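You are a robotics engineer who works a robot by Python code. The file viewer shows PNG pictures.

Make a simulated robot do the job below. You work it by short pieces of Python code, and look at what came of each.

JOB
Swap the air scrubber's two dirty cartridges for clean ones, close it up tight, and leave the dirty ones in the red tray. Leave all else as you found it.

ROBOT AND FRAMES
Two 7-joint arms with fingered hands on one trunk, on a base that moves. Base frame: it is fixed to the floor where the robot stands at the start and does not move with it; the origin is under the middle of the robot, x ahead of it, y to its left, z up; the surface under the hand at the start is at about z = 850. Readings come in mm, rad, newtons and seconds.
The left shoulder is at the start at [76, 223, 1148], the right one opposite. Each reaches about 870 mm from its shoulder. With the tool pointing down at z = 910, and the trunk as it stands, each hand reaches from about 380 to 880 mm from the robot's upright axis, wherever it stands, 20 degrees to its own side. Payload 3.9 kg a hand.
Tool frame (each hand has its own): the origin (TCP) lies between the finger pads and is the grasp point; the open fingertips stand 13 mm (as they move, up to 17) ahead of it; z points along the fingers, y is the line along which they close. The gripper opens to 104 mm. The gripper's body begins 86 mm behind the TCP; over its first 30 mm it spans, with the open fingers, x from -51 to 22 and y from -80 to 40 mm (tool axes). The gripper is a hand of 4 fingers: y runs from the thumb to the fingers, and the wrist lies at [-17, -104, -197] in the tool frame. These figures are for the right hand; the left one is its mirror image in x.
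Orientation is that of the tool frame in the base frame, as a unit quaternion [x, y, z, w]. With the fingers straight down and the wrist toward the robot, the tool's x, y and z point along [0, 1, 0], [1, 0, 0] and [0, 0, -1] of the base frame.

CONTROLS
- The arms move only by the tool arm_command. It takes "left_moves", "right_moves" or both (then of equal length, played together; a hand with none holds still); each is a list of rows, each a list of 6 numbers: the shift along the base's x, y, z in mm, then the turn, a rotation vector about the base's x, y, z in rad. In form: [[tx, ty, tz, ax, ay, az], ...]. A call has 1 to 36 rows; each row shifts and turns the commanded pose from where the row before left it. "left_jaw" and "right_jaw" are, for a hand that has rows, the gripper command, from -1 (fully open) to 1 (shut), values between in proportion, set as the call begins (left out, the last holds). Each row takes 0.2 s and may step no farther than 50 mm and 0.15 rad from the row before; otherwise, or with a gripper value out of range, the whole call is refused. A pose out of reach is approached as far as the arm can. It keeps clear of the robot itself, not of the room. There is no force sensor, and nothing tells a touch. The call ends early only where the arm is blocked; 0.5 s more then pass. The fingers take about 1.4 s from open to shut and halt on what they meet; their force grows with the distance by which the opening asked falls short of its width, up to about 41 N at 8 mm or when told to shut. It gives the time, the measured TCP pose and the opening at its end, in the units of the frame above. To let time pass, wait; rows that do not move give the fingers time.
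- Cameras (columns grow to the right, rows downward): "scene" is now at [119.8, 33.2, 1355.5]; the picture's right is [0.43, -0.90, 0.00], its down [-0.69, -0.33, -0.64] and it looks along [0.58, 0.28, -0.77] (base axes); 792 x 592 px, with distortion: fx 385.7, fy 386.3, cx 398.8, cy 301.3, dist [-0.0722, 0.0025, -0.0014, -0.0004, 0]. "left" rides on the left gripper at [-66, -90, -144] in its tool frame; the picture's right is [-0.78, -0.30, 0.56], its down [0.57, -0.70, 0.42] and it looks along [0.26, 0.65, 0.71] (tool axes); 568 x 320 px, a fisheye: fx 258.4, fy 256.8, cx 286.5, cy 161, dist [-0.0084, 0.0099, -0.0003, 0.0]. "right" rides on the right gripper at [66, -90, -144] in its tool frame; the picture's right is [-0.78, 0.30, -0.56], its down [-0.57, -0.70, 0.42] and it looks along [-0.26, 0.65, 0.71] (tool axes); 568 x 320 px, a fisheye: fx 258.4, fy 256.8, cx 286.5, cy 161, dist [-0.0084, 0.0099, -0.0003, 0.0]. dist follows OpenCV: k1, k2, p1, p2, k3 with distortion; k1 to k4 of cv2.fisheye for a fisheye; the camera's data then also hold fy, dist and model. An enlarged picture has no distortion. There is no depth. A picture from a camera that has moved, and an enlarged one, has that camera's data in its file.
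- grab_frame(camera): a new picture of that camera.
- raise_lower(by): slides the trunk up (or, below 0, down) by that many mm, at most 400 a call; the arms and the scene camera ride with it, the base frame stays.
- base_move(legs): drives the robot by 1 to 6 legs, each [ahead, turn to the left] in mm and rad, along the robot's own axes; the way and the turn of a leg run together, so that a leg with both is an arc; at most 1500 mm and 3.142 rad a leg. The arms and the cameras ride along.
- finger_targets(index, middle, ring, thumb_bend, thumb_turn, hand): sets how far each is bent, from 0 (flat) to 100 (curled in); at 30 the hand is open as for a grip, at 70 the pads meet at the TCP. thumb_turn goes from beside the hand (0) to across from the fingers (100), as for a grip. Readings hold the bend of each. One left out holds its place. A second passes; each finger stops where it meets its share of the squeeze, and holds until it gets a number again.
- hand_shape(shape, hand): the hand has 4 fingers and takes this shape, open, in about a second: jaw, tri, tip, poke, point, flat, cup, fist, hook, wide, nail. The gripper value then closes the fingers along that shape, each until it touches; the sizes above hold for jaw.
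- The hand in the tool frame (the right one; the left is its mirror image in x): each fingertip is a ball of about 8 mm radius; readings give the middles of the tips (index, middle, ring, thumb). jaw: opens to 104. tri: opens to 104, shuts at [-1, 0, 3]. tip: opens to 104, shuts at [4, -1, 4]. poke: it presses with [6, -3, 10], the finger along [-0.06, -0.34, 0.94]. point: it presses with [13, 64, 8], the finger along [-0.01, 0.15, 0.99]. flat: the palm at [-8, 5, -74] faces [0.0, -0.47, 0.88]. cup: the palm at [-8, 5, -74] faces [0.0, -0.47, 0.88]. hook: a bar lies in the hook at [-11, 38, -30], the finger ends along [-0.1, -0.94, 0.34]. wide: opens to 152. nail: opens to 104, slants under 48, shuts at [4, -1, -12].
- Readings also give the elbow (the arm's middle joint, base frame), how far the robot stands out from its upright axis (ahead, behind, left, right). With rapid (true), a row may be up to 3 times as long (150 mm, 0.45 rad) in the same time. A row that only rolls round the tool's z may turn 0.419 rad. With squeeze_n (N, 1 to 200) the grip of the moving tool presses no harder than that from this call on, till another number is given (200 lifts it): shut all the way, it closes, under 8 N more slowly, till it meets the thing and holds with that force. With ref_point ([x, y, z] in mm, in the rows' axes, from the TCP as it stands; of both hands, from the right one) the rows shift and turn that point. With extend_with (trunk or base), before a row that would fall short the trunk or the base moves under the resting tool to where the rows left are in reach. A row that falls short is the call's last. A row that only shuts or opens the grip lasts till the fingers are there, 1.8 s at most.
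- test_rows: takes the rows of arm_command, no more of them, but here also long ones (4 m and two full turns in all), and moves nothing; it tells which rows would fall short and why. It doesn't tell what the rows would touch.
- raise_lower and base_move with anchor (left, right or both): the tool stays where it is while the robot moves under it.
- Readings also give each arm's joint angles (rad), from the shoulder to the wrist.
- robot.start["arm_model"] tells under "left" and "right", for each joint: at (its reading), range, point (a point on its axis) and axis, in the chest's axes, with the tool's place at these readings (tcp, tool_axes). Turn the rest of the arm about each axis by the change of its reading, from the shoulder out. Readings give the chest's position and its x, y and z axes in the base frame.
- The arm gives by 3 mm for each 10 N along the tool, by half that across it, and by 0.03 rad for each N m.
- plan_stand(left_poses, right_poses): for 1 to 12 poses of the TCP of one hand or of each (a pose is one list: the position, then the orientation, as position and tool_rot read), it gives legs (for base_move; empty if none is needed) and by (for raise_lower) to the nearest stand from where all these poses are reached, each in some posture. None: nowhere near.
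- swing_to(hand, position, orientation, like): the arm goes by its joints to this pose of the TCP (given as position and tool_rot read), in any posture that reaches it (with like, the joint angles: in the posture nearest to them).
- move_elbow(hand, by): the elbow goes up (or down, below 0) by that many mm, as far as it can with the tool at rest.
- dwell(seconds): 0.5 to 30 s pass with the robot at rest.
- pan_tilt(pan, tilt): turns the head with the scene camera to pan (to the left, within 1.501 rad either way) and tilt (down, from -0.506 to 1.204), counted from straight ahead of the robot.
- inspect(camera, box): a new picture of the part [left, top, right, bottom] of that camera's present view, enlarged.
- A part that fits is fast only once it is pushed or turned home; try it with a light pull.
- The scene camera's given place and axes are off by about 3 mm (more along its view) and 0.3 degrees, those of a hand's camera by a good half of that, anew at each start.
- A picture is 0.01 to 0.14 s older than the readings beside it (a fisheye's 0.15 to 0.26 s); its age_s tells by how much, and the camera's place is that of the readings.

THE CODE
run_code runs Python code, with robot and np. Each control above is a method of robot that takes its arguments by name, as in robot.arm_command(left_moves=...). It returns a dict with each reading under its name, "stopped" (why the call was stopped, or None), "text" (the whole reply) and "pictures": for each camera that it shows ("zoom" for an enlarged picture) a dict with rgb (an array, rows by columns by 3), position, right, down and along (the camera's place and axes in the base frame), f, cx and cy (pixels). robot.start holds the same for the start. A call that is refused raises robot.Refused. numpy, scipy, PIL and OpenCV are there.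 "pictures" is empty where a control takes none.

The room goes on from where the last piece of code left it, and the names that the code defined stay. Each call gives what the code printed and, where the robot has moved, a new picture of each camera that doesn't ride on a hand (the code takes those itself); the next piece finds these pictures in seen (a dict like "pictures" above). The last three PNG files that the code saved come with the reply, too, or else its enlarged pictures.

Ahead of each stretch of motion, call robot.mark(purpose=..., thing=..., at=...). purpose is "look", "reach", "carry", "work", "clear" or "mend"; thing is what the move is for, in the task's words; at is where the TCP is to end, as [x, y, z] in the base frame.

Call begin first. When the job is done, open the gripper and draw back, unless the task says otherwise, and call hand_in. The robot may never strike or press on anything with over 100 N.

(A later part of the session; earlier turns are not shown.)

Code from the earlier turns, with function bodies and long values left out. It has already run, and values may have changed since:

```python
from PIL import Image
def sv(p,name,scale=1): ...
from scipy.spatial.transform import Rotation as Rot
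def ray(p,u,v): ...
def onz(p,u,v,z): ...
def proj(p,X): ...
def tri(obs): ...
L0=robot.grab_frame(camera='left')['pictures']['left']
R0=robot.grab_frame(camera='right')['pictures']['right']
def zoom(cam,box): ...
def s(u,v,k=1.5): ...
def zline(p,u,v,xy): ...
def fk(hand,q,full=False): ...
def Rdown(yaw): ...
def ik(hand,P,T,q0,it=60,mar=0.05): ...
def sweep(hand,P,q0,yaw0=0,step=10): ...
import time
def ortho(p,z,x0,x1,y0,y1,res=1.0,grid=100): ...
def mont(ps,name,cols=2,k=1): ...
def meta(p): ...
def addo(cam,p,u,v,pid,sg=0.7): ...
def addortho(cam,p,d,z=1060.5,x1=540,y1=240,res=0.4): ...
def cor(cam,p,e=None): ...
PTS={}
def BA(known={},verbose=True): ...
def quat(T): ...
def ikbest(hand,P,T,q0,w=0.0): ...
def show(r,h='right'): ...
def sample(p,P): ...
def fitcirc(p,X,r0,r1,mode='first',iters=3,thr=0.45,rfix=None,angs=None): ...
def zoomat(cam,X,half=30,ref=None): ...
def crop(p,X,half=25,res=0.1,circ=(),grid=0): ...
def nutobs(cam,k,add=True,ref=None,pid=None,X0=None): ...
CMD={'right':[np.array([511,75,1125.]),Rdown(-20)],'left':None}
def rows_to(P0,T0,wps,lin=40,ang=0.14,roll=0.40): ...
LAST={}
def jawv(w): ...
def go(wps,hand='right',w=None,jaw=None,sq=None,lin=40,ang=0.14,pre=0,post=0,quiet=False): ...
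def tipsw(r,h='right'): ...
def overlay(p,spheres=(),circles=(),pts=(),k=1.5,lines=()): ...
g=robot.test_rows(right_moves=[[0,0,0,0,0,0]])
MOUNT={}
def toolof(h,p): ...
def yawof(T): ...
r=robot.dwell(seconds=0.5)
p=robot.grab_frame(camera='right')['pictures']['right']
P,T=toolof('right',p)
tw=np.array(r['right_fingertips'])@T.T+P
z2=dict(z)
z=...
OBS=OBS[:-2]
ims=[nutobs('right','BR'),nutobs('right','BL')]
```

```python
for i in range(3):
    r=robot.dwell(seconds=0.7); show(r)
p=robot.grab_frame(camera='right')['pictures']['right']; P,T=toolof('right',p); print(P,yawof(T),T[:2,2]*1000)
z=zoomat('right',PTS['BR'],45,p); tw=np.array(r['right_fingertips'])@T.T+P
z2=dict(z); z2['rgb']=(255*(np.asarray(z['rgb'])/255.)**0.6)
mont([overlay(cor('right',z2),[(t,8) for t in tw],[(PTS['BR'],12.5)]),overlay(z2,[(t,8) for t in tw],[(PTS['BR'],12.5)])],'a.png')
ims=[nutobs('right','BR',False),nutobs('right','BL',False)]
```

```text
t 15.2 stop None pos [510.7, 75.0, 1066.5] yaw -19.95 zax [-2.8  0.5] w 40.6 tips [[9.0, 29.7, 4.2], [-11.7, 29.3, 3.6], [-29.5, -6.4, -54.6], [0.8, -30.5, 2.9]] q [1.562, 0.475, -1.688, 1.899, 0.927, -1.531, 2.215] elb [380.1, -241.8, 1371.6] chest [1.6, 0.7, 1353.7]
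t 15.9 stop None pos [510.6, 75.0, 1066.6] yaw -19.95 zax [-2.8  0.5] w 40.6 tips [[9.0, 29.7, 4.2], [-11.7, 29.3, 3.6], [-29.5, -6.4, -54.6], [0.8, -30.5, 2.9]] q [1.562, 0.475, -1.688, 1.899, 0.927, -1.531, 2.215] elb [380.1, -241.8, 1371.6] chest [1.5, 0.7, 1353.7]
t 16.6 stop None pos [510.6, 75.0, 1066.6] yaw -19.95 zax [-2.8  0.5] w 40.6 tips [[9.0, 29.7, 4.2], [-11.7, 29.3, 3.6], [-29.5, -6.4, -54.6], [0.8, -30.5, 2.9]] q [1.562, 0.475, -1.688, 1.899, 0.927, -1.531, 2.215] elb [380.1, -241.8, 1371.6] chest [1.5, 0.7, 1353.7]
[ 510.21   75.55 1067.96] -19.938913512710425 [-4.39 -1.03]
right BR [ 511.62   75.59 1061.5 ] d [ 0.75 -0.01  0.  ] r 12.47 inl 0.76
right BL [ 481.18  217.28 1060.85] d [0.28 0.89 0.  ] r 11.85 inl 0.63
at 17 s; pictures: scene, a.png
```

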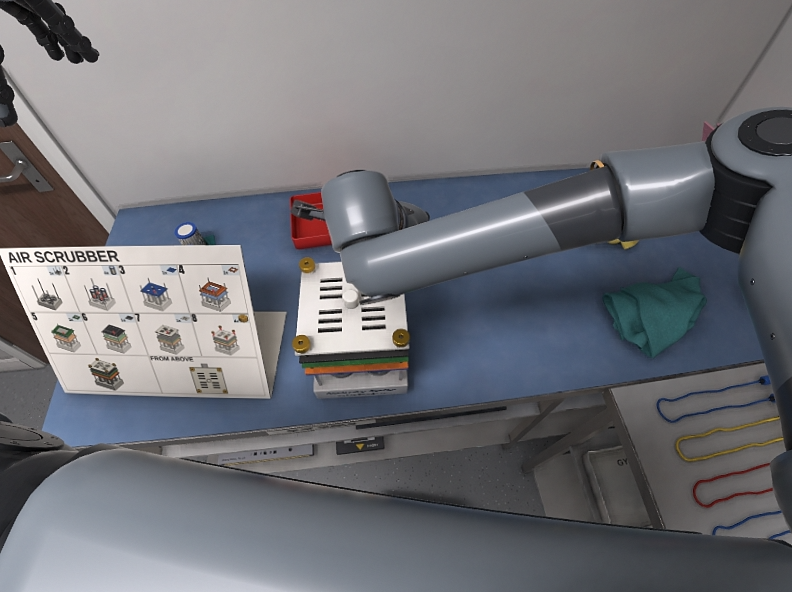

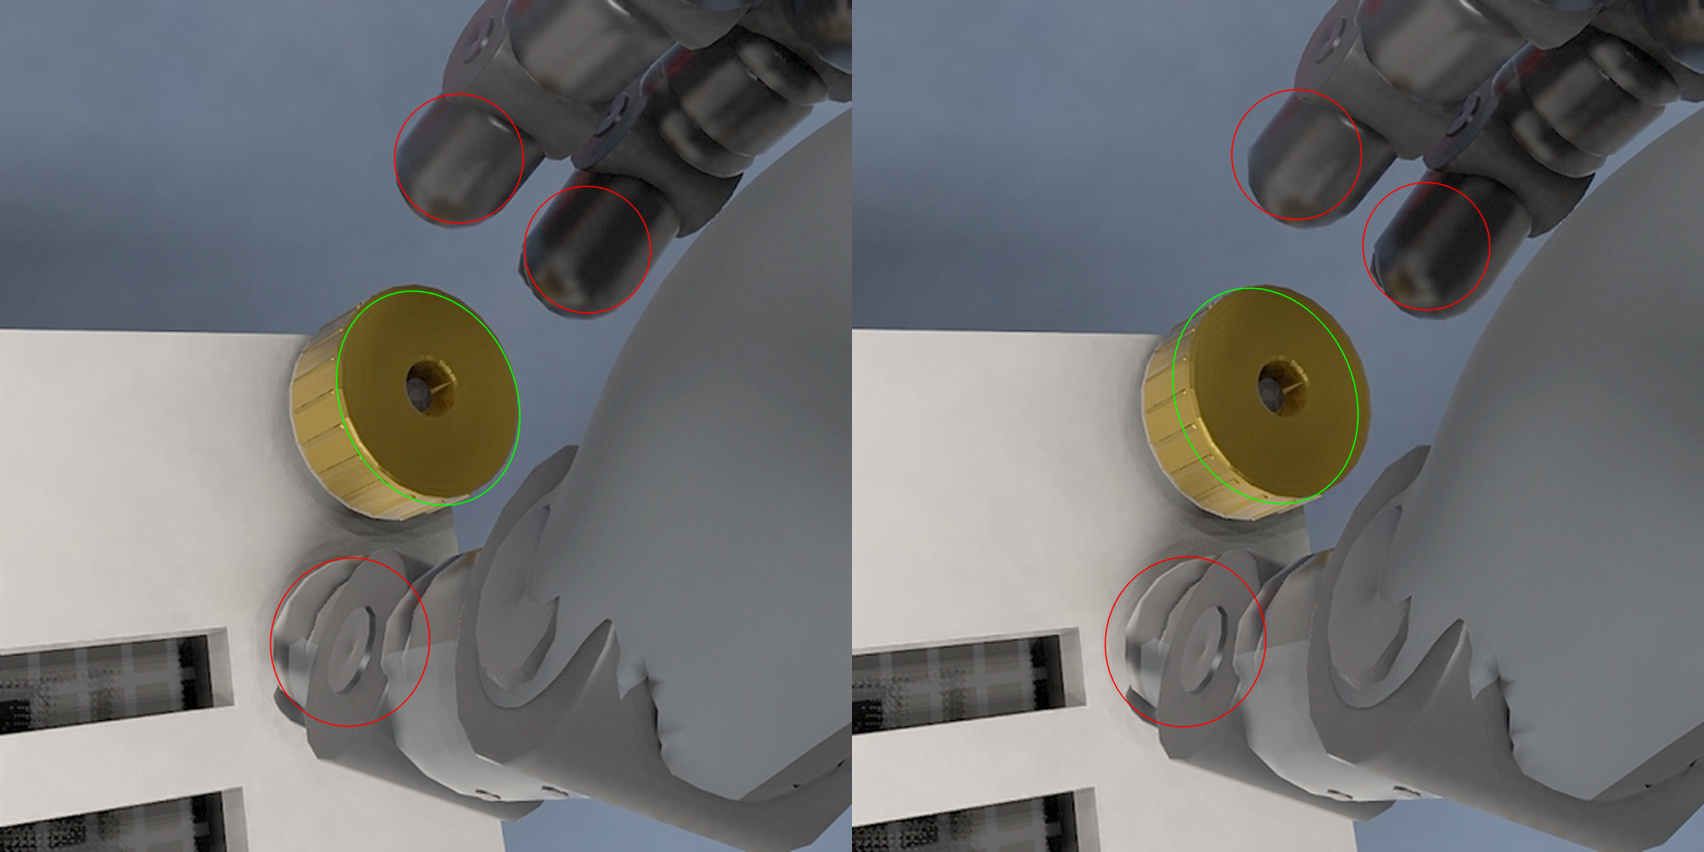

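```python
OBS=[o for o in OBS if not (o[0]=='right' and o[1]['position'][2]<1300)]
ims=[nutobs('right','BR'),nutobs('right','BL')]
BA()
G=np.array([-1.6,0.7,0.])
def tcp_for(X,yaw,g=None):
    g=G if g is None else g
    return np.array(X,float)-Rdown(yaw)@g
X=np.r_[PTS['BR'][:2],1059.8]
r=go([(tcp_for(X,-20),-20,5)])
r=go([],jaw=1,sq=25)
r=robot.dwell(seconds=0.6); show(r); print(tipsw(r))
p=robot.grab_frame(camera='right')['pictures']['right']; P,T=toolof('right',p); print(P,yawof(T),T[:2,2]*1000,CMD['right'][0])
z=zoomat('right',PTS['BR'],35,p); tw=np.array(r['right_fingertips'])@T.T+P
z2=dict(z); z2['rgb']=(255*(np.asarray(z['rgb'])/255.)**0.6)
mont([overlay(cor('right',z2),[(t,8) for t in tw],[(PTS['BR'],12.5)])],'a.png',1)
print(robot.test_rows(right_moves=[[0,0,0,0,0,0.3]]*10,ref_point=list(Rdown(-20)@G))['text'])
```

```text
right BR [ 511.62   75.6  1061.5 ] d [ 0.74 -0.    0.  ] r 12.48 inl 0.73
right BL [ 481.18  217.28 1060.85] d [0.29 0.89 0.  ] r 11.86 inl 0.61
scene [-1.05  1.73 -4.26  0.97  3.07  3.87] +- [0.91 1.04 0.9  1.49 1.34 1.35]
left [ 0.73 -1.36  0.19  2.28 -0.37 -1.28] +- [0.85 0.8  0.97 1.38 1.34 1.33]
right [-0.82 -0.48 -0.59 -1.44 -3.   -0.56] +- [0.76 0.68 0.94 1.52 1.24 1.08]
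BL [ 481.29  216.25 1060.78] +- [0.74 0.69 1.09]
BR [ 511.54   75.26 1061.4 ] +- [0.74 0.71 0.99]
C1 [573.41 540.22 924.34] +- [1.55 1.85 3.7 ]
C2 [637.46 576.57 923.37] +- [1.6  1.84 2.71]
FL [ 340.15  185.51 1061.26] +- [0.69 0.67 1.18]
FR [ 371.45   44.76 1060.75] +- [0.75 0.65 1.17]
res [0.4, 0.2, 0.4, 0.1, 0.1, 0.1, 0.2, 0.1, 0.5, 0.3, 0.2, 0.3, 0.4, 0.5, 0.7, 0.5, 0.1, 0.2, 0.1, 0.3, 0.2, 0.4, 1.0, 0.2, 0.0, 0.3, 0.2, 0.1, 0.0, 0.4, 0.1, 0.5, 0.1, 0.3]
t 17.3 stop None pos [510.7, 78.6, 1059.6] yaw -19.95 zax [-2.8  0.5] w 40.6 tips [[9.0, 29.7, 4.2], [-11.7, 29.3, 3.6], [-29.5, -6.4, -54.6], [-0.3, -28.9, 2.6]] q [1.55, 0.457, -1.696, 1.876, 0.915, -1.522, 2.217] elb [382.5, -233.6, 1367.9] chest [1.6, 0.8, 1353.7]
t 18.8 stop None pos [511.1, 77.4, 1061.2] yaw -20.20 zax [-2.8  0.5] w 5.3 tips [[8.1, 10.9, 4.9], [-10.7, 11.5, 4.8], [-30.0, -7.1, -55.0], [-0.4, -14.1, 3.0]] q [1.55, 0.461, -1.696, 1.88, 0.913, -1.518, 2.217] elb [380.7, -235.8, 1367.4] chest [1.8, 0.9, 1353.6]
t 19.6 stop None pos [511.2, 77.9, 1061.0] yaw -20.04 zax [0. 0.] w 2.2 tips [[8.1, 10.0, 6.5], [-10.8, 10.4, 4.1], [-29.6, -7.2, -62.3], [-0.9, -13.3, 3.5]] q [1.55, 0.459, -1.698, 1.878, 0.911, -1.52, 2.218] elb [380.3, -237.0, 1365.7] chest [1.9, 1.2, 1353.7]
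[[ 523.37   82.08 1054.5 ]
 [ 517.27   64.19 1056.9 ]
 [ 494.29   52.56 1123.3 ]
 [ 498.4    81.61 1057.5 ]]
[ 512.48   78.06 1057.8 ] -19.975670201738524 [-2.15 -0.02] [ 511.43   77.   1059.8 ]
every row is in reach
right fingertips at the last pose, as now bent (base frame): [[499.0, 71.0, 1054.0], [508.0, 88.0, 1056.0], [532.0, 97.0, 1122.0], [524.0, 69.0, 1057.0]]
at 20 s; pictures: scene, a.png
```

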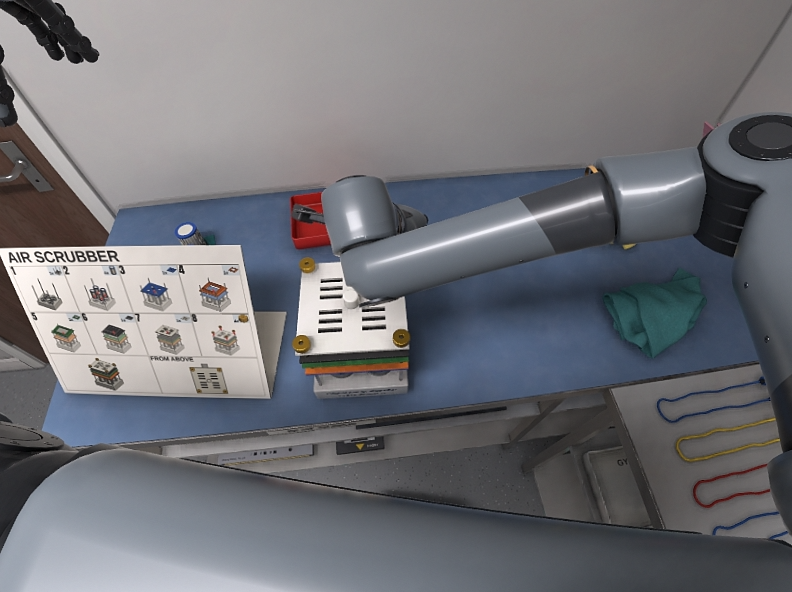

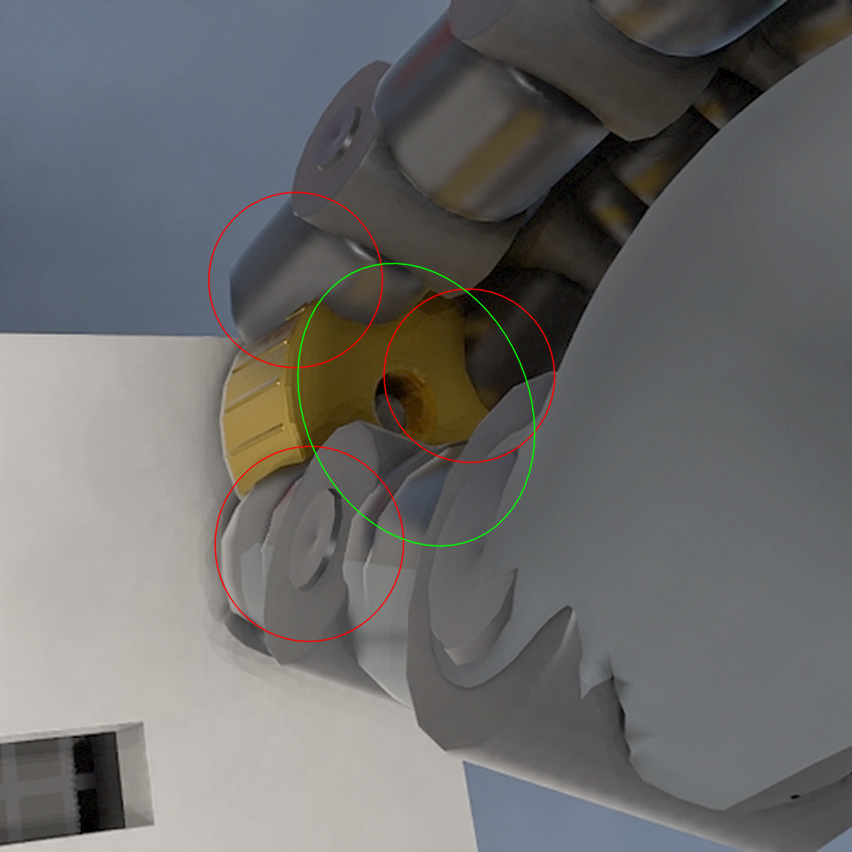

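```python
def look(X,half=35,sph=True,circ=12.5,cam='right',gam=0.6):
    p=robot.grab_frame(camera=cam)['pictures'][cam]
    z=zoomat(cam,X,half,p); z2=dict(z); z2['rgb']=(255*(np.asarray(z['rgb'])/255.)**gam)
    sp=[]
    if cam!='scene':
        P,T=toolof(cam,p); print('tool',P,'yaw %.2f'%yawof(T),T[:2,2]*1000,'cmd',CMD[cam][0])
        if sph: sp=[(t,8) for t in np.array(LAST['r'][cam+'_fingertips'])@T.T+P]
    return overlay(cor(cam,z2),sp,[(X,circ)] if circ else [])
def wait(t=0.8,h='right',quiet=False):
    r=robot.dwell(seconds=t); LAST['r']=r
    if not quiet: show(r,h)
    return r
r=go([],jaw=1,sq=8)
wait(1.0)
Image.fromarray(look(PTS['BR'])).save('a.png')
```

```text
t 20.3 stop None pos [513.0, 77.5, 1060.4] yaw -20.04 zax [0. 0.] w 3.8 tips [[8.1, 9.9, 5.6], [-10.9, 9.2, 2.6], [-30.1, -3.6, -65.4], [-0.9, -14.2, 3.0]] q [1.552, 0.461, -1.698, 1.88, 0.909, -1.52, 2.218] elb [380.3, -237.0, 1365.7] chest [2.1, 1.0, 1353.6]
t 21.3 stop None pos [513.1, 77.6, 1060.6] yaw -20.04 zax [0. 0.] w 3.5 tips [[8.1, 9.9, 6.0], [-10.8, 11.6, 4.3], [-30.1, -3.6, -65.4], [-1.9, -14.3, 2.3]] q [1.55, 0.461, -1.698, 1.878, 0.909, -1.52, 2.218] elb [380.3, -237.0, 1365.7] chest [2.0, 1.1, 1353.7]
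tool [ 513.02   77.83 1057.95] yaw -19.97 [-1.23  1.11] cmd [ 511.43   77.   1059.8 ]
at 21 s; pictures: scene, a.png
```

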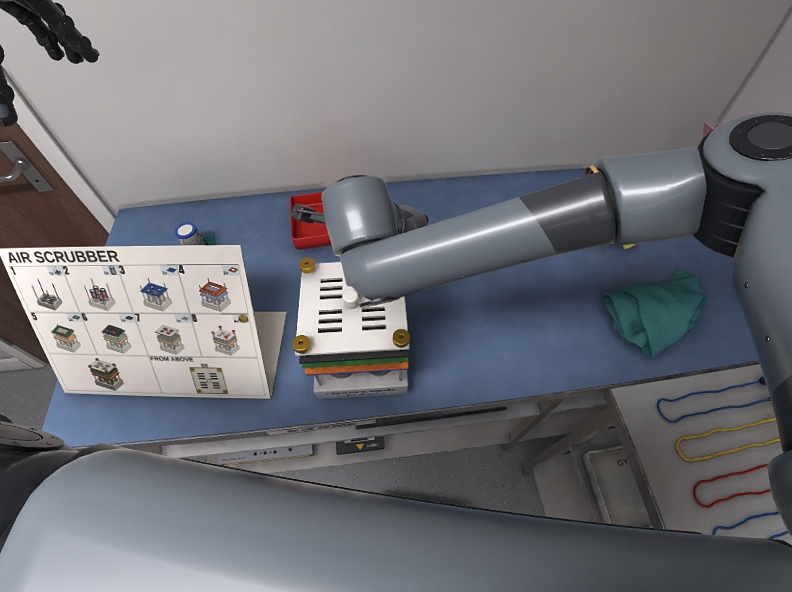

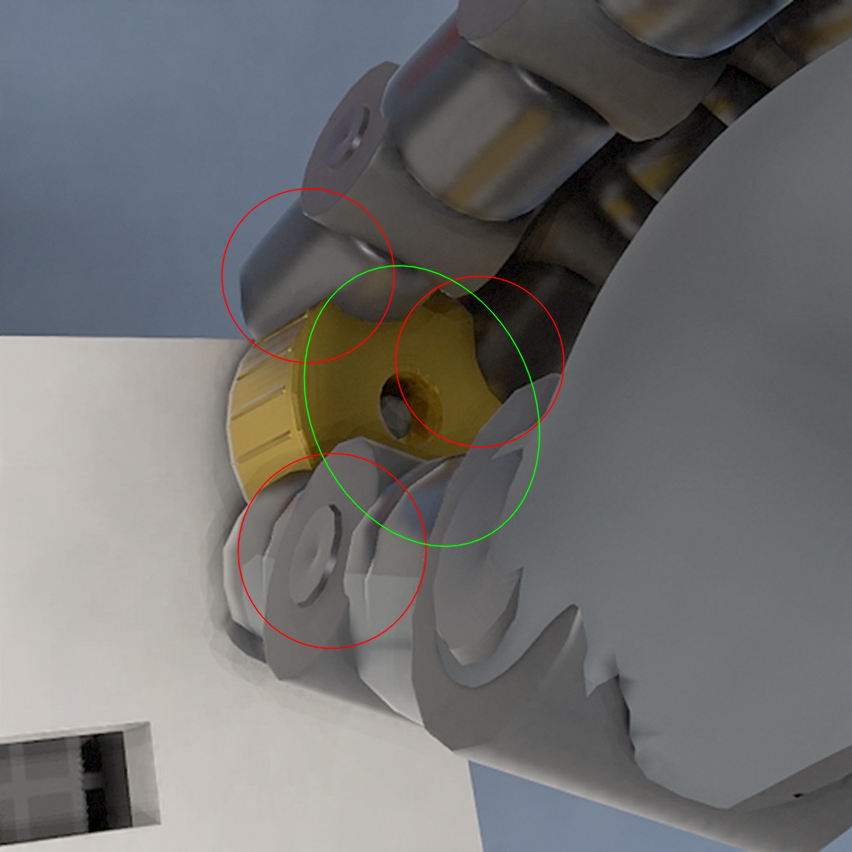

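```python
robot.mark(purpose='mend',thing='grip on the back right nut',at=[511,77,1060])
r=go([],w=34)
wait(0.8)
a=look(PTS['BR'])
r=go([],jaw=1,sq=4)
wait(0.8)
b=look(PTS['BR'])
mont([a,b],'a.png')
```

```text
t 22.8 stop None pos [511.6, 77.3, 1060.5] yaw -20.04 zax [-1.6 -1.1] w 33.7 tips [[8.6, 24.7, 4.7], [-11.5, 24.9, 3.3], [-30.5, -6.9, -54.9], [0.2, -25.9, 3.3]] q [1.55, 0.459, -1.698, 1.88, 0.913, -1.522, 2.218] elb [380.3, -237.0, 1365.7] chest [1.5, 0.7, 1353.7]
t 23.6 stop None pos [511.6, 77.5, 1060.5] yaw -20.04 zax [-1.6 -1.1] w 33.8 tips [[8.6, 24.7, 4.7], [-11.5, 24.9, 3.3], [-29.8, -7.3, -54.0], [0.2, -25.9, 3.3]] q [1.55, 0.459, -1.698, 1.88, 0.913, -1.522, 2.218] elb [380.3, -237.0, 1365.7] chest [1.5, 0.7, 1353.7]
tool [ 511.53   77.27 1058.96] yaw -19.91 [-3.86 -1.78] cmd [ 511.43   77.   1059.8 ]
t 24.9 stop None pos [511.9, 77.5, 1060.5] yaw -20.04 zax [-1.6 -1.1] w 10.5 tips [[8.0, 11.5, 4.3], [-11.5, 12.1, 4.2], [-29.7, -6.9, -55.6], [-0.5, -14.7, 2.5]] q [1.55, 0.459, -1.696, 1.878, 0.913, -1.522, 2.218] elb [380.3, -237.0, 1365.7] chest [1.7, 0.7, 1353.6]
t 25.9 stop None pos [511.9, 77.6, 1060.4] yaw -20.04 zax [-1.6 -1.1] w 10.2 tips [[8.0, 11.5, 4.3], [-11.5, 12.1, 4.2], [-30.3, -5.7, -60.8], [-0.2, -14.5, 2.9]] q [1.55, 0.459, -1.698, 1.878, 0.911, -1.522, 2.218] elb [380.3, -237.0, 1365.7] chest [1.7, 0.7, 1353.7]
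tool [ 511.85   77.38 1058.87] yaw -19.91 [-3.78 -1.78] cmd [ 511.43   77.   1059.8 ]
at 26 s; pictures: scene, a.png
```

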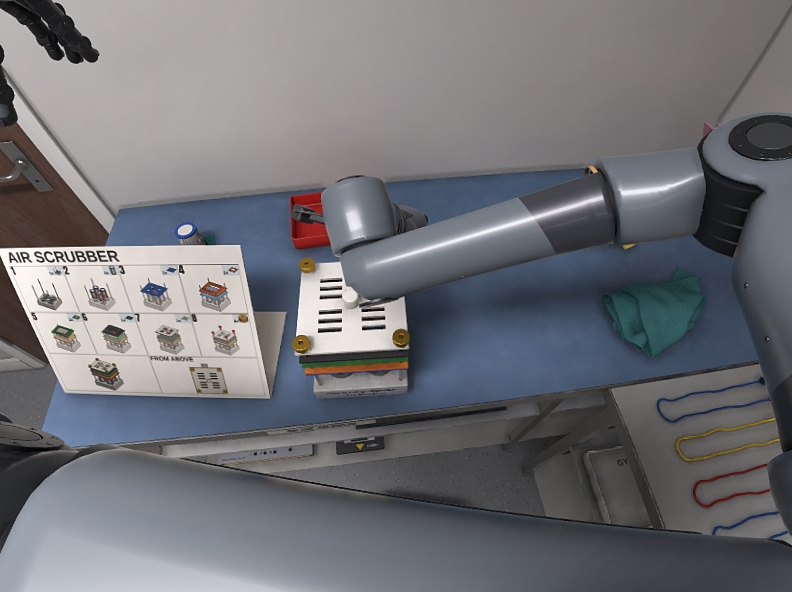

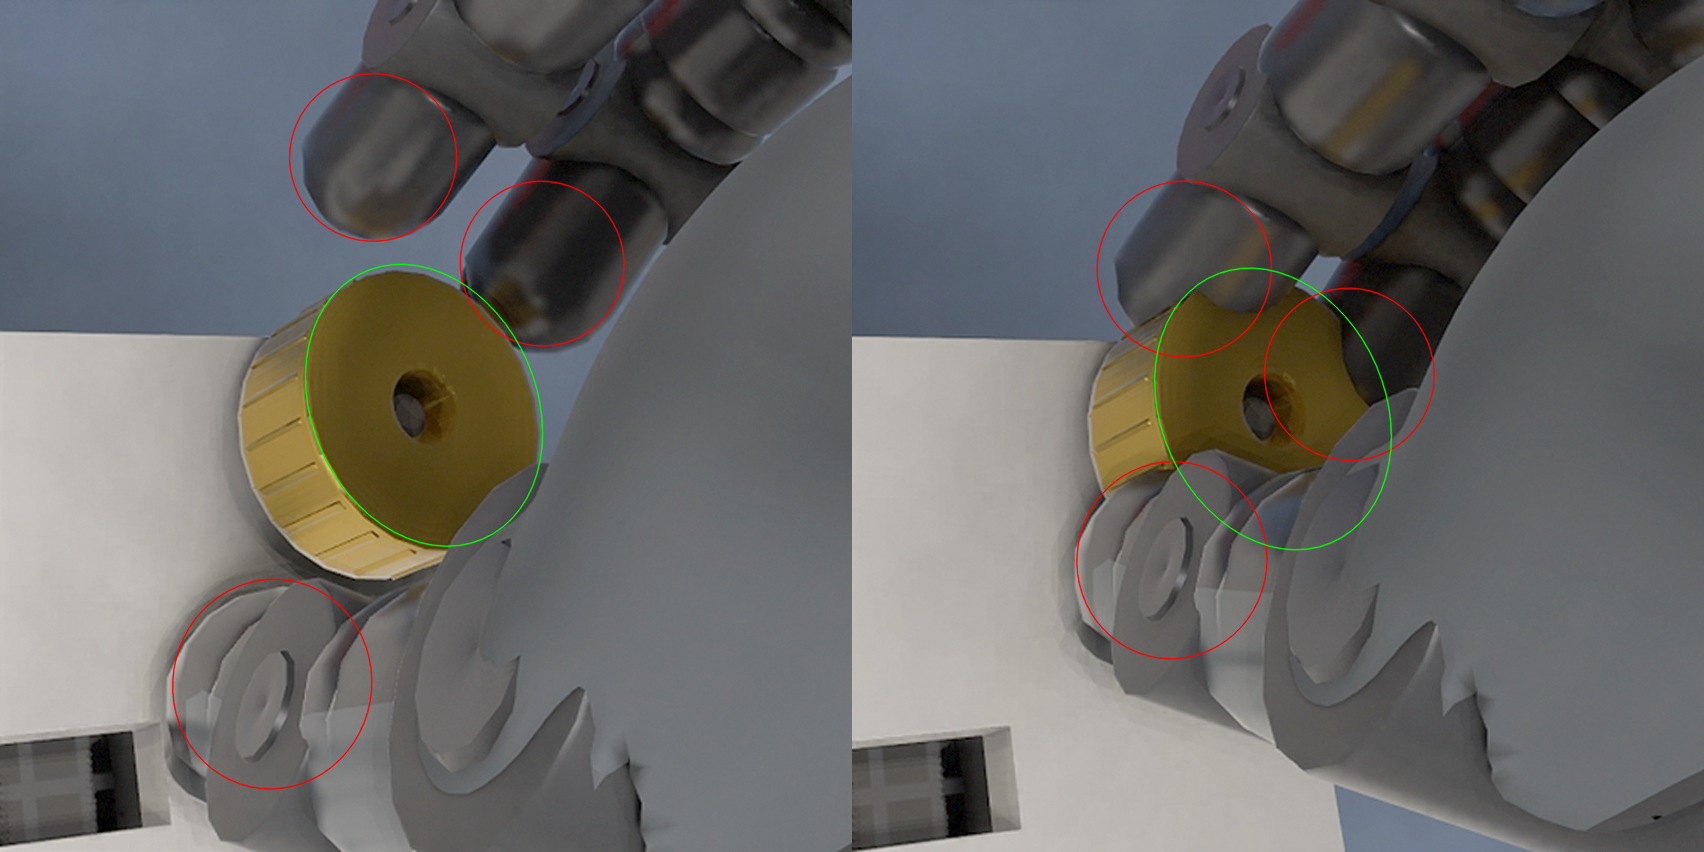

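```python
def spin(dyaw,hand='right',rate=0.2,dz=0,g=None,w=None,jaw=None,sq=None,pre=0,post=0,quiet=False):
    g=G if g is None else g
    P0,T0=CMD[hand]; a=np.radians(dyaw); n=max(1,int(np.ceil(abs(a)/rate-1e-6)))
    if dz: assert abs(a)/n<=0.15
    rows=[[0.]*6]*pre+[[0,0,dz/n,0,0,a/n]]*n+[[0.]*6]*post
    kw={hand+'_moves':rows,'ref_point':[float(x) for x in T0@g]}
    if w is not None: kw[hand+'_jaw']=jawv(w)
    if jaw is not None: kw[hand+'_jaw']=jaw
    if sq is not None: kw['squeeze_n']=sq
    r=robot.arm_command(**kw); LAST['r']=r
    T=Rot.from_euler('z',a).as_matrix()@T0
    if r['stopped']:
        print('STOPPED',r['stopped']); CMD[hand]=[np.array(r[hand+'_position']),Rot.from_quat(r[hand+'_tool_rot']).as_matrix()]
    else: CMD[hand]=[P0+T0@g-T@g+[0,0,dz],T]
    if not quiet: show(r,hand)
    return r
robot.mark(purpose='work',thing='unscrew the back right nut',at=[511,76,1060])
r=spin(27,jaw=1,sq=20,pre=2,rate=0.12)
wait(0.8)
c=look(PTS['BR'],sph=False)
mont([b,c],'a.png')
```

```text
t 27.5 stop None pos [510.2, 77.1, 1059.2] yaw 7.13 zax [ 1.7 -4.1] w 6.8 tips [[8.1, 10.5, 3.9], [-11.4, 10.7, 2.8], [-30.1, -4.9, -63.9], [-0.8, -12.9, 2.7]] q [1.58, 0.616, -1.777, 2.0, 0.745, -1.197, 1.881] elb [375.0, -277.1, 1383.5] chest [-0.6, 0.1, 1348.3]
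t 28.3 stop None pos [510.2, 77.1, 1059.2] yaw 7.06 zax [ 4.5 -4. ] w 6.8 tips [[8.1, 10.5, 3.9], [-11.4, 10.7, 2.8], [-30.1, -4.9, -63.9], [-0.8, -12.9, 2.7]] q [1.578, 0.616, -1.777, 2.0, 0.747, -1.197, 1.883] elb [375.0, -277.1, 1383.5] chest [-0.7, -0.1, 1348.3]
tool [ 509.79   76.31 1059.09] yaw 7.22 [ 1.59 -3.56] cmd [ 510.65   76.76 1059.8 ]
at 28 s; pictures: scene, a.png
```

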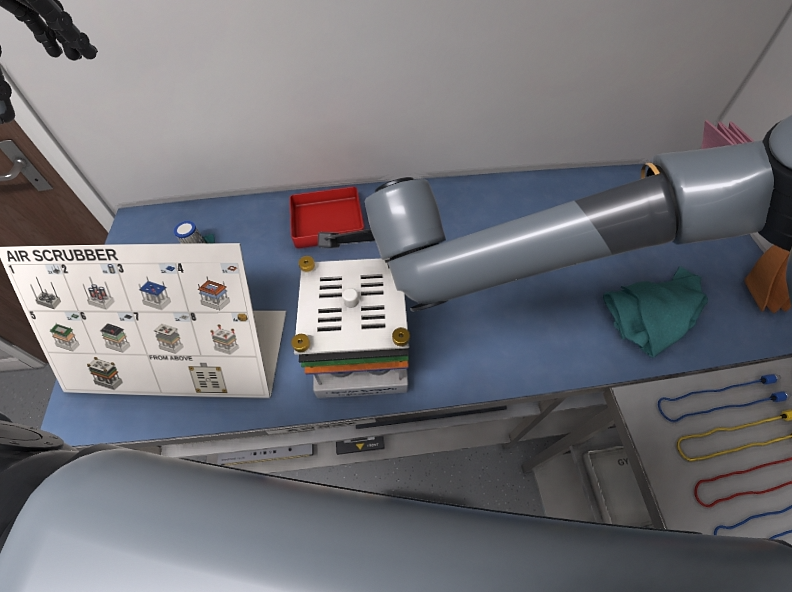

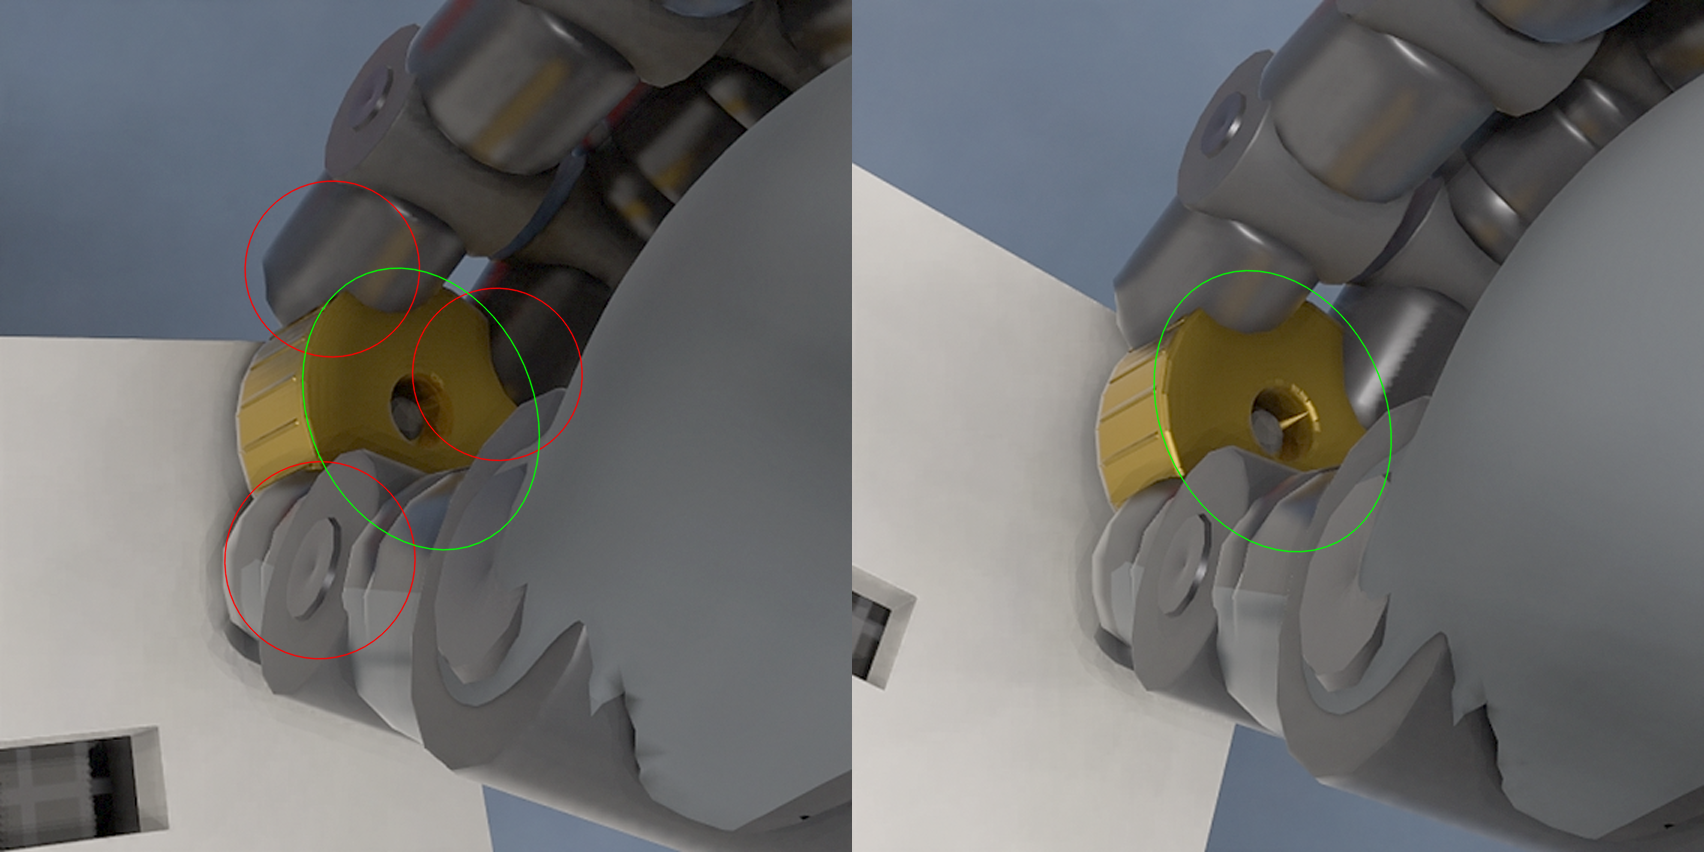

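```python
r=spin(83,rate=0.2)
r=spin(70,rate=0.2)
wait(0.8)
c=look(PTS['BR'],sph=False)
d=look(PTS['BR'],cam='scene',gam=1)
mont([c,d],'a.png')
```

```text
t 30.5 stop None pos [510.5, 74.7, 1059.6] yaw 90.11 zax [2. 2.] w 6.8 tips [[7.8, 12.1, 4.6], [-11.0, 9.9, 2.8], [-29.5, -5.1, -63.7], [0.7, -13.2, 3.0]] q [2.155, 0.375, -2.555, 1.738, 1.025, 0.466, 0.874] elb [341.8, -176.0, 1519.0] chest [-0.6, 0.1, 1352.1]
t 32.3 stop None pos [514.0, 74.4, 1060.1] yaw 159.96 zax [-2.3  3.3] w 6.8 tips [[8.4, 11.4, 3.8], [-11.4, 9.9, 4.0], [-29.5, -5.1, -63.7], [-1.0, -13.3, 3.2]] q [1.749, 0.197, -2.286, 0.817, -0.117, 1.447, 0.773] elb [376.3, -156.0, 1390.6] chest [-0.8, 0.1, 1353.0]
t 33.1 stop None pos [514.0, 74.4, 1060.2] yaw 160.21 zax [-1.2  1.6] w 6.8 tips [[8.4, 11.4, 3.8], [-11.4, 9.9, 4.0], [-29.5, -5.1, -63.7], [-1.0, -13.3, 3.2]] q [1.749, 0.195, -2.286, 0.813, -0.117, 1.45, 0.771] elb [374.8, -157.0, 1390.1] chest [-0.4, 0.0, 1353.0]
tool [ 511.23   74.41 1059.74] yaw 160.34 [-2.53  1.51] cmd [ 511.65   73.51 1059.8 ]
at 33 s; pictures: scene
```

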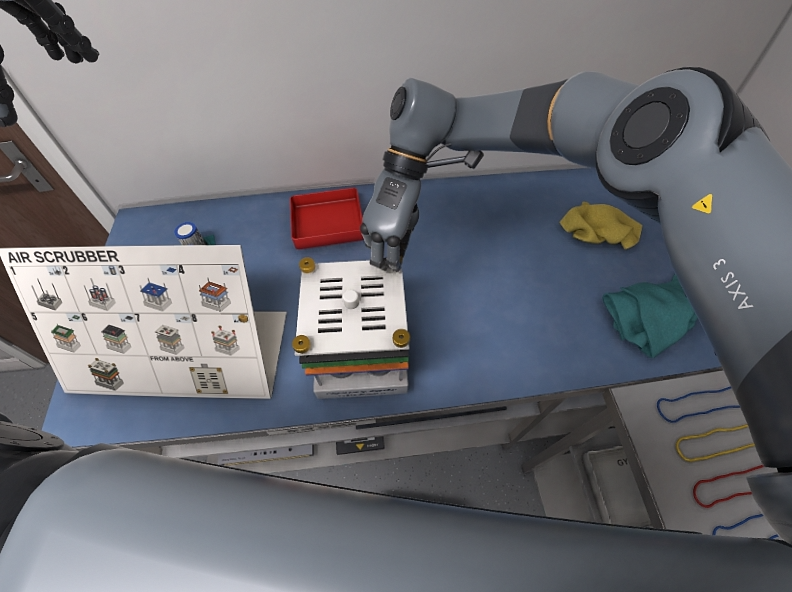

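View /workdir/runs/start0/a.png

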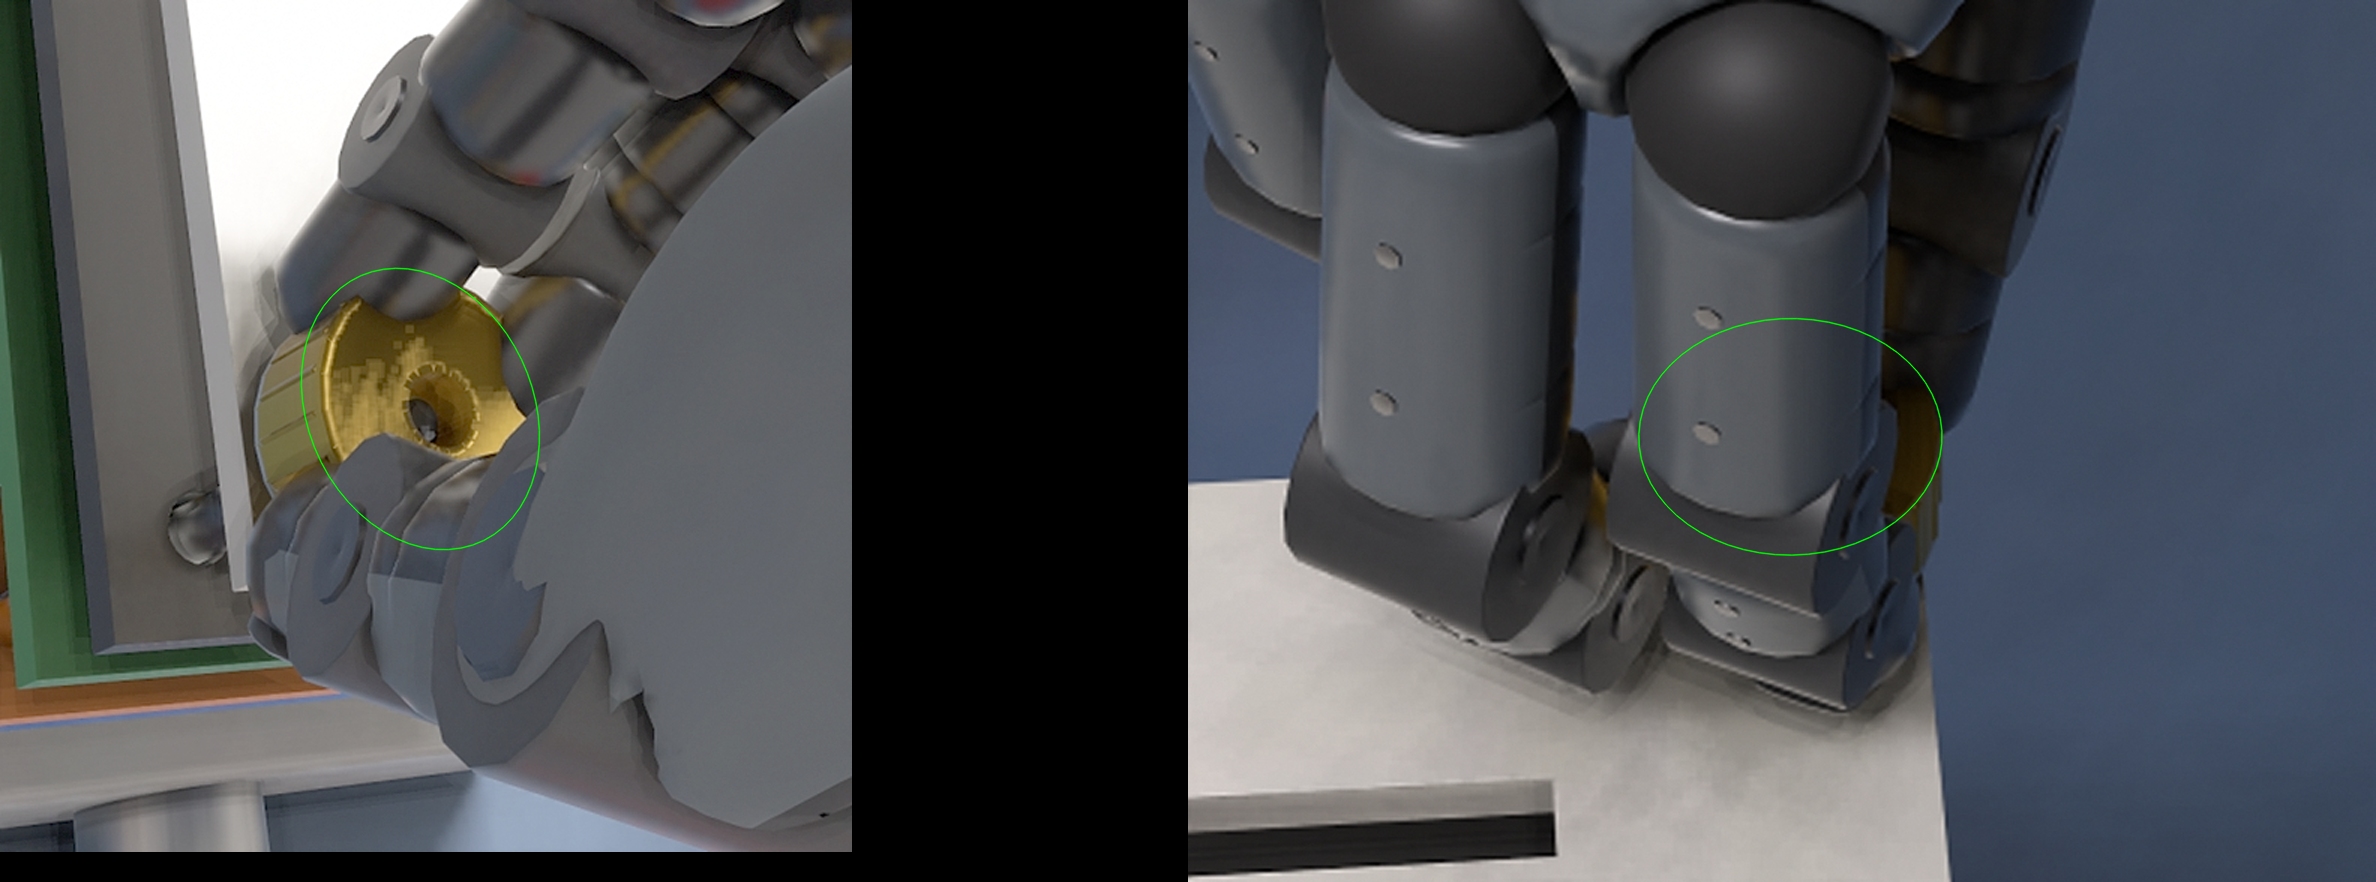

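```python
print(robot.test_rows(right_moves=[[0,0,0,0,0,0.175]]*10)['text'])
r=go([],w=32)
r=spin(-180,rate=0.35)
wait(0.8)
c=look(PTS['BR'],sph=False)
mont([a,c],'a.png')
ims=[nutobs('right','BR',False),nutobs('right','BL',False)]
```

```text
every row is in reach
right fingertips at the last pose, as now bent (base frame): [[518.0, 61.0, 1056.0], [499.0, 66.0, 1056.0], [483.0, 83.0, 1124.0], [513.0, 87.0, 1057.0]]
t 34.7 stop None pos [512.3, 75.2, 1058.7] yaw 159.96 zax [-2.8  0.5] w 31.0 tips [[9.2, 23.8, 4.6], [-10.8, 24.0, 4.7], [-30.1, -7.0, -54.1], [-0.1, -25.5, 2.9]] q [1.751, 0.197, -2.29, 0.82, -0.113, 1.443, 0.773] elb [374.8, -157.0, 1390.1] chest [-0.9, -0.3, 1353.0]
t 37.1 stop None pos [512.8, 75.9, 1059.1] yaw -19.95 zax [-2.8  0.5] w 31.3 tips [[9.2, 23.8, 4.6], [-10.8, 24.0, 4.7], [-30.1, -7.0, -54.1], [-0.1, -25.5, 2.9]] q [2.142, 0.271, -2.159, 1.899, 1.306, -0.991, 2.471] elb [340.0, -141.3, 1508.4] chest [0.4, -0.9, 1351.7]
t 37.9 stop None pos [512.8, 76.3, 1058.9] yaw -19.79 zax [-1.6 -1.2] w 33.0 tips [[9.2, 23.8, 4.6], [-10.8, 24.0, 4.7], [-30.1, -7.0, -54.1], [-0.1, -25.5, 2.9]] q [2.142, 0.269, -2.159, 1.899, 1.306, -0.993, 2.471] elb [340.0, -141.3, 1508.4] chest [0.5, -0.5, 1351.6]
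tool [ 510.69   78.07 1058.68] yaw -19.75 [-1.75  0.46] cmd [ 511.43   77.   1059.8 ]
right BR [ 510.21   75.67 1061.4 ] d [-1.33  0.41  0.  ] r 12.36 inl 0.60
right BL [ 480.26  215.96 1060.78] d [-1.04 -0.29  0.  ] r 12.01 inl 0.62
at 38 s; pictures: scene, a.png
```

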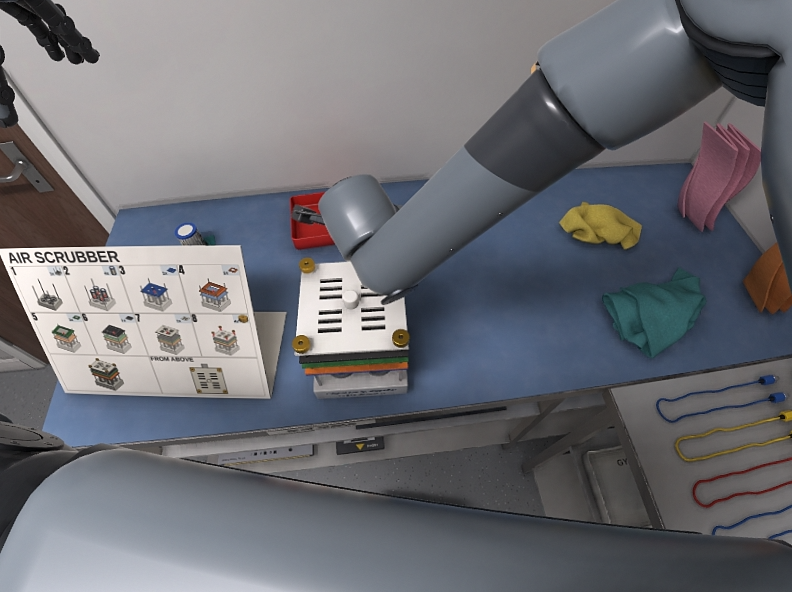

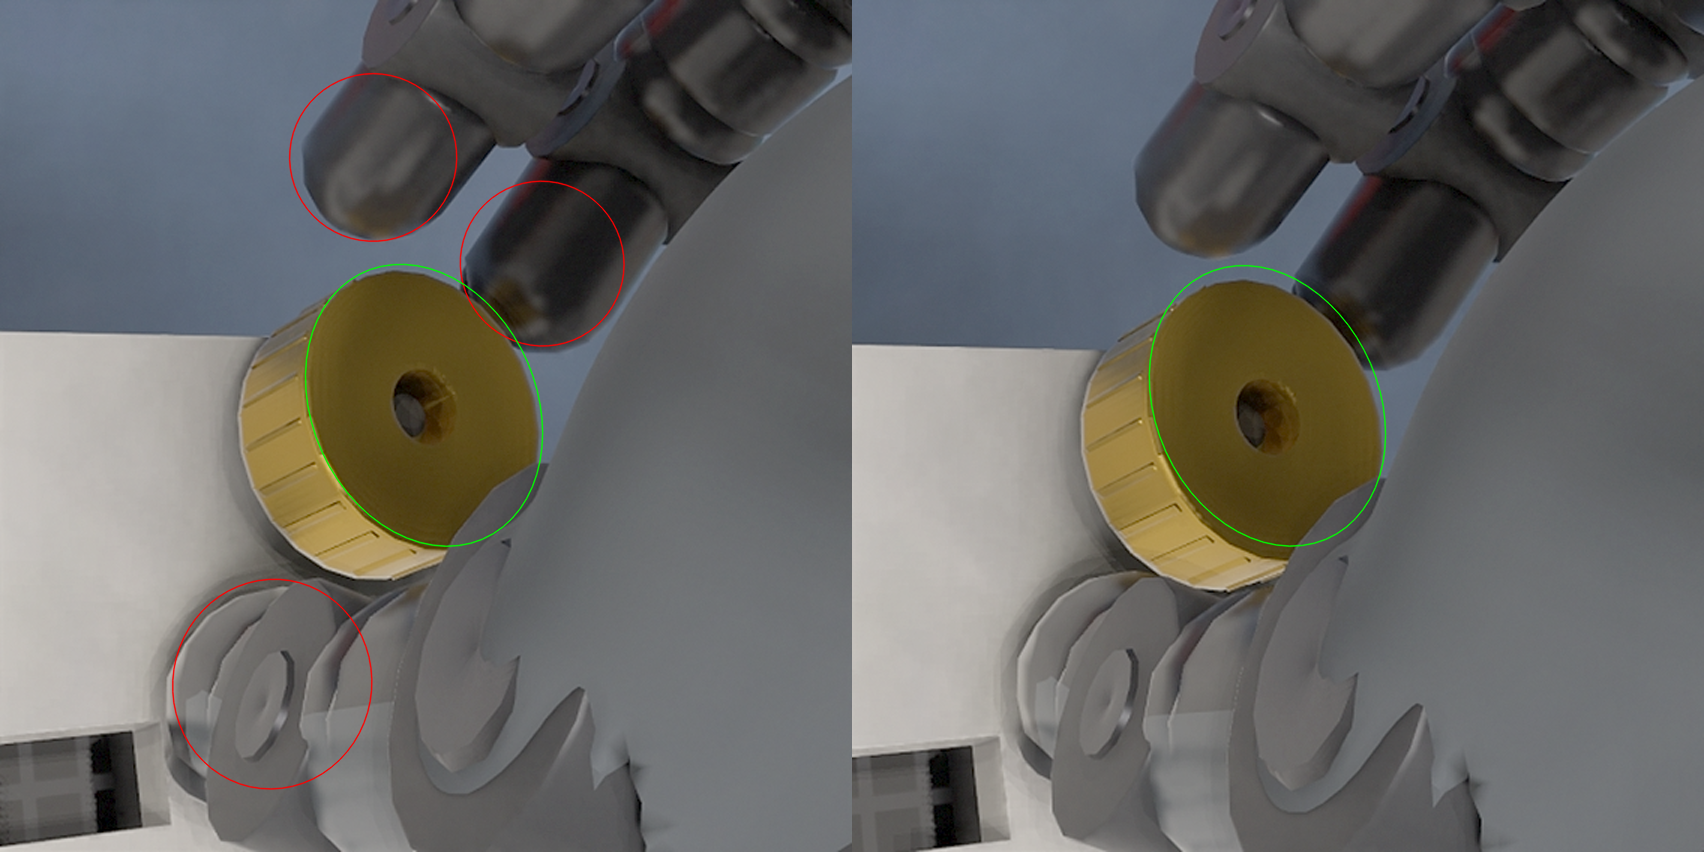

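```python
print(robot.test_rows(right_moves=[[0,0,0,0,0,-0.175]]*10)['text'])
print(robot.test_rows(right_moves=[[0,0,0,0,0,0.2]]*36)['text'])
print(LAST['r']['text'])
```

```text
right hand would fall short: row 9, 10 (row 9: the arm would meet the robot's body; short by 1.0 mm and 0.192 rad; another posture of the arm reaches the last pose; with extend_with the robot looks for a place from which the rows are in reach)
right fingertips at the last pose, as now bent (base frame): [[507.0, 52.0, 1056.0], [490.0, 62.0, 1056.0], [489.0, 98.0, 1114.0], [524.0, 99.0, 1057.0]]
every row is in reach
right fingertips at the last pose, as now bent (base frame): [[527.0, 97.0, 1056.0], [538.0, 81.0, 1056.0], [522.0, 48.0, 1114.0], [490.0, 63.0, 1057.0]]
time_s: 37.9
left_position: [438.6, 420.1, 1378.4]
left_tool_rot: [0.707, 0.707, 0.001, 0.0]
left_gripper_width: 103.7
left_shape: jaw
left_bend: [30.0, 30.0, 30.0, 30.0, 98.0]
left_fingertips: [[-11.9, 58.6, 3.9], [10.5, 59.9, 3.9], [36.0, 59.5, 0.4], [0.0, -59.7, 0.9]]
left_joint angles: [0.269, 1.234, 0.62, 2.169, 1.384, -1.93, 0.463]
left_elbow: [139.2, 499.2, 1286.5]
right_position: [512.8, 76.3, 1058.9]
right_tool_rot: [0.818, 0.575, -0.001, 0.0]
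right_gripper_width: 33.0
right_shape: tri
right_bend: [58.0, 58.0, 95.0, 57.0, 100.0]
right_fingertips: [[9.2, 23.8, 4.6], [-10.8, 24.0, 4.7], [-30.1, -7.0, -54.1], [-0.1, -25.5, 2.9]]
right_joint angles: [2.142, 0.269, -2.159, 1.899, 1.306, -0.993, 2.471]
right_elbow: [340.0, -141.3, 1508.4]
trunk travel left (down, up): [-805.0, 135.0]
robot x, y, heading: [-1.0, 0.4, -0.002]
stands out: [569.0, 235.0, 573.0, 290.0]
chest position: [0.5, -0.5, 1351.6]
chest axes: [[1.0, -0.0001, -0.0001], [0.0001, 1.0, 0.0], [0.0001, 0.0, 1.0]]
head pan, tilt: [0.15, 0.998]
at 38 s; pictures: scene
```

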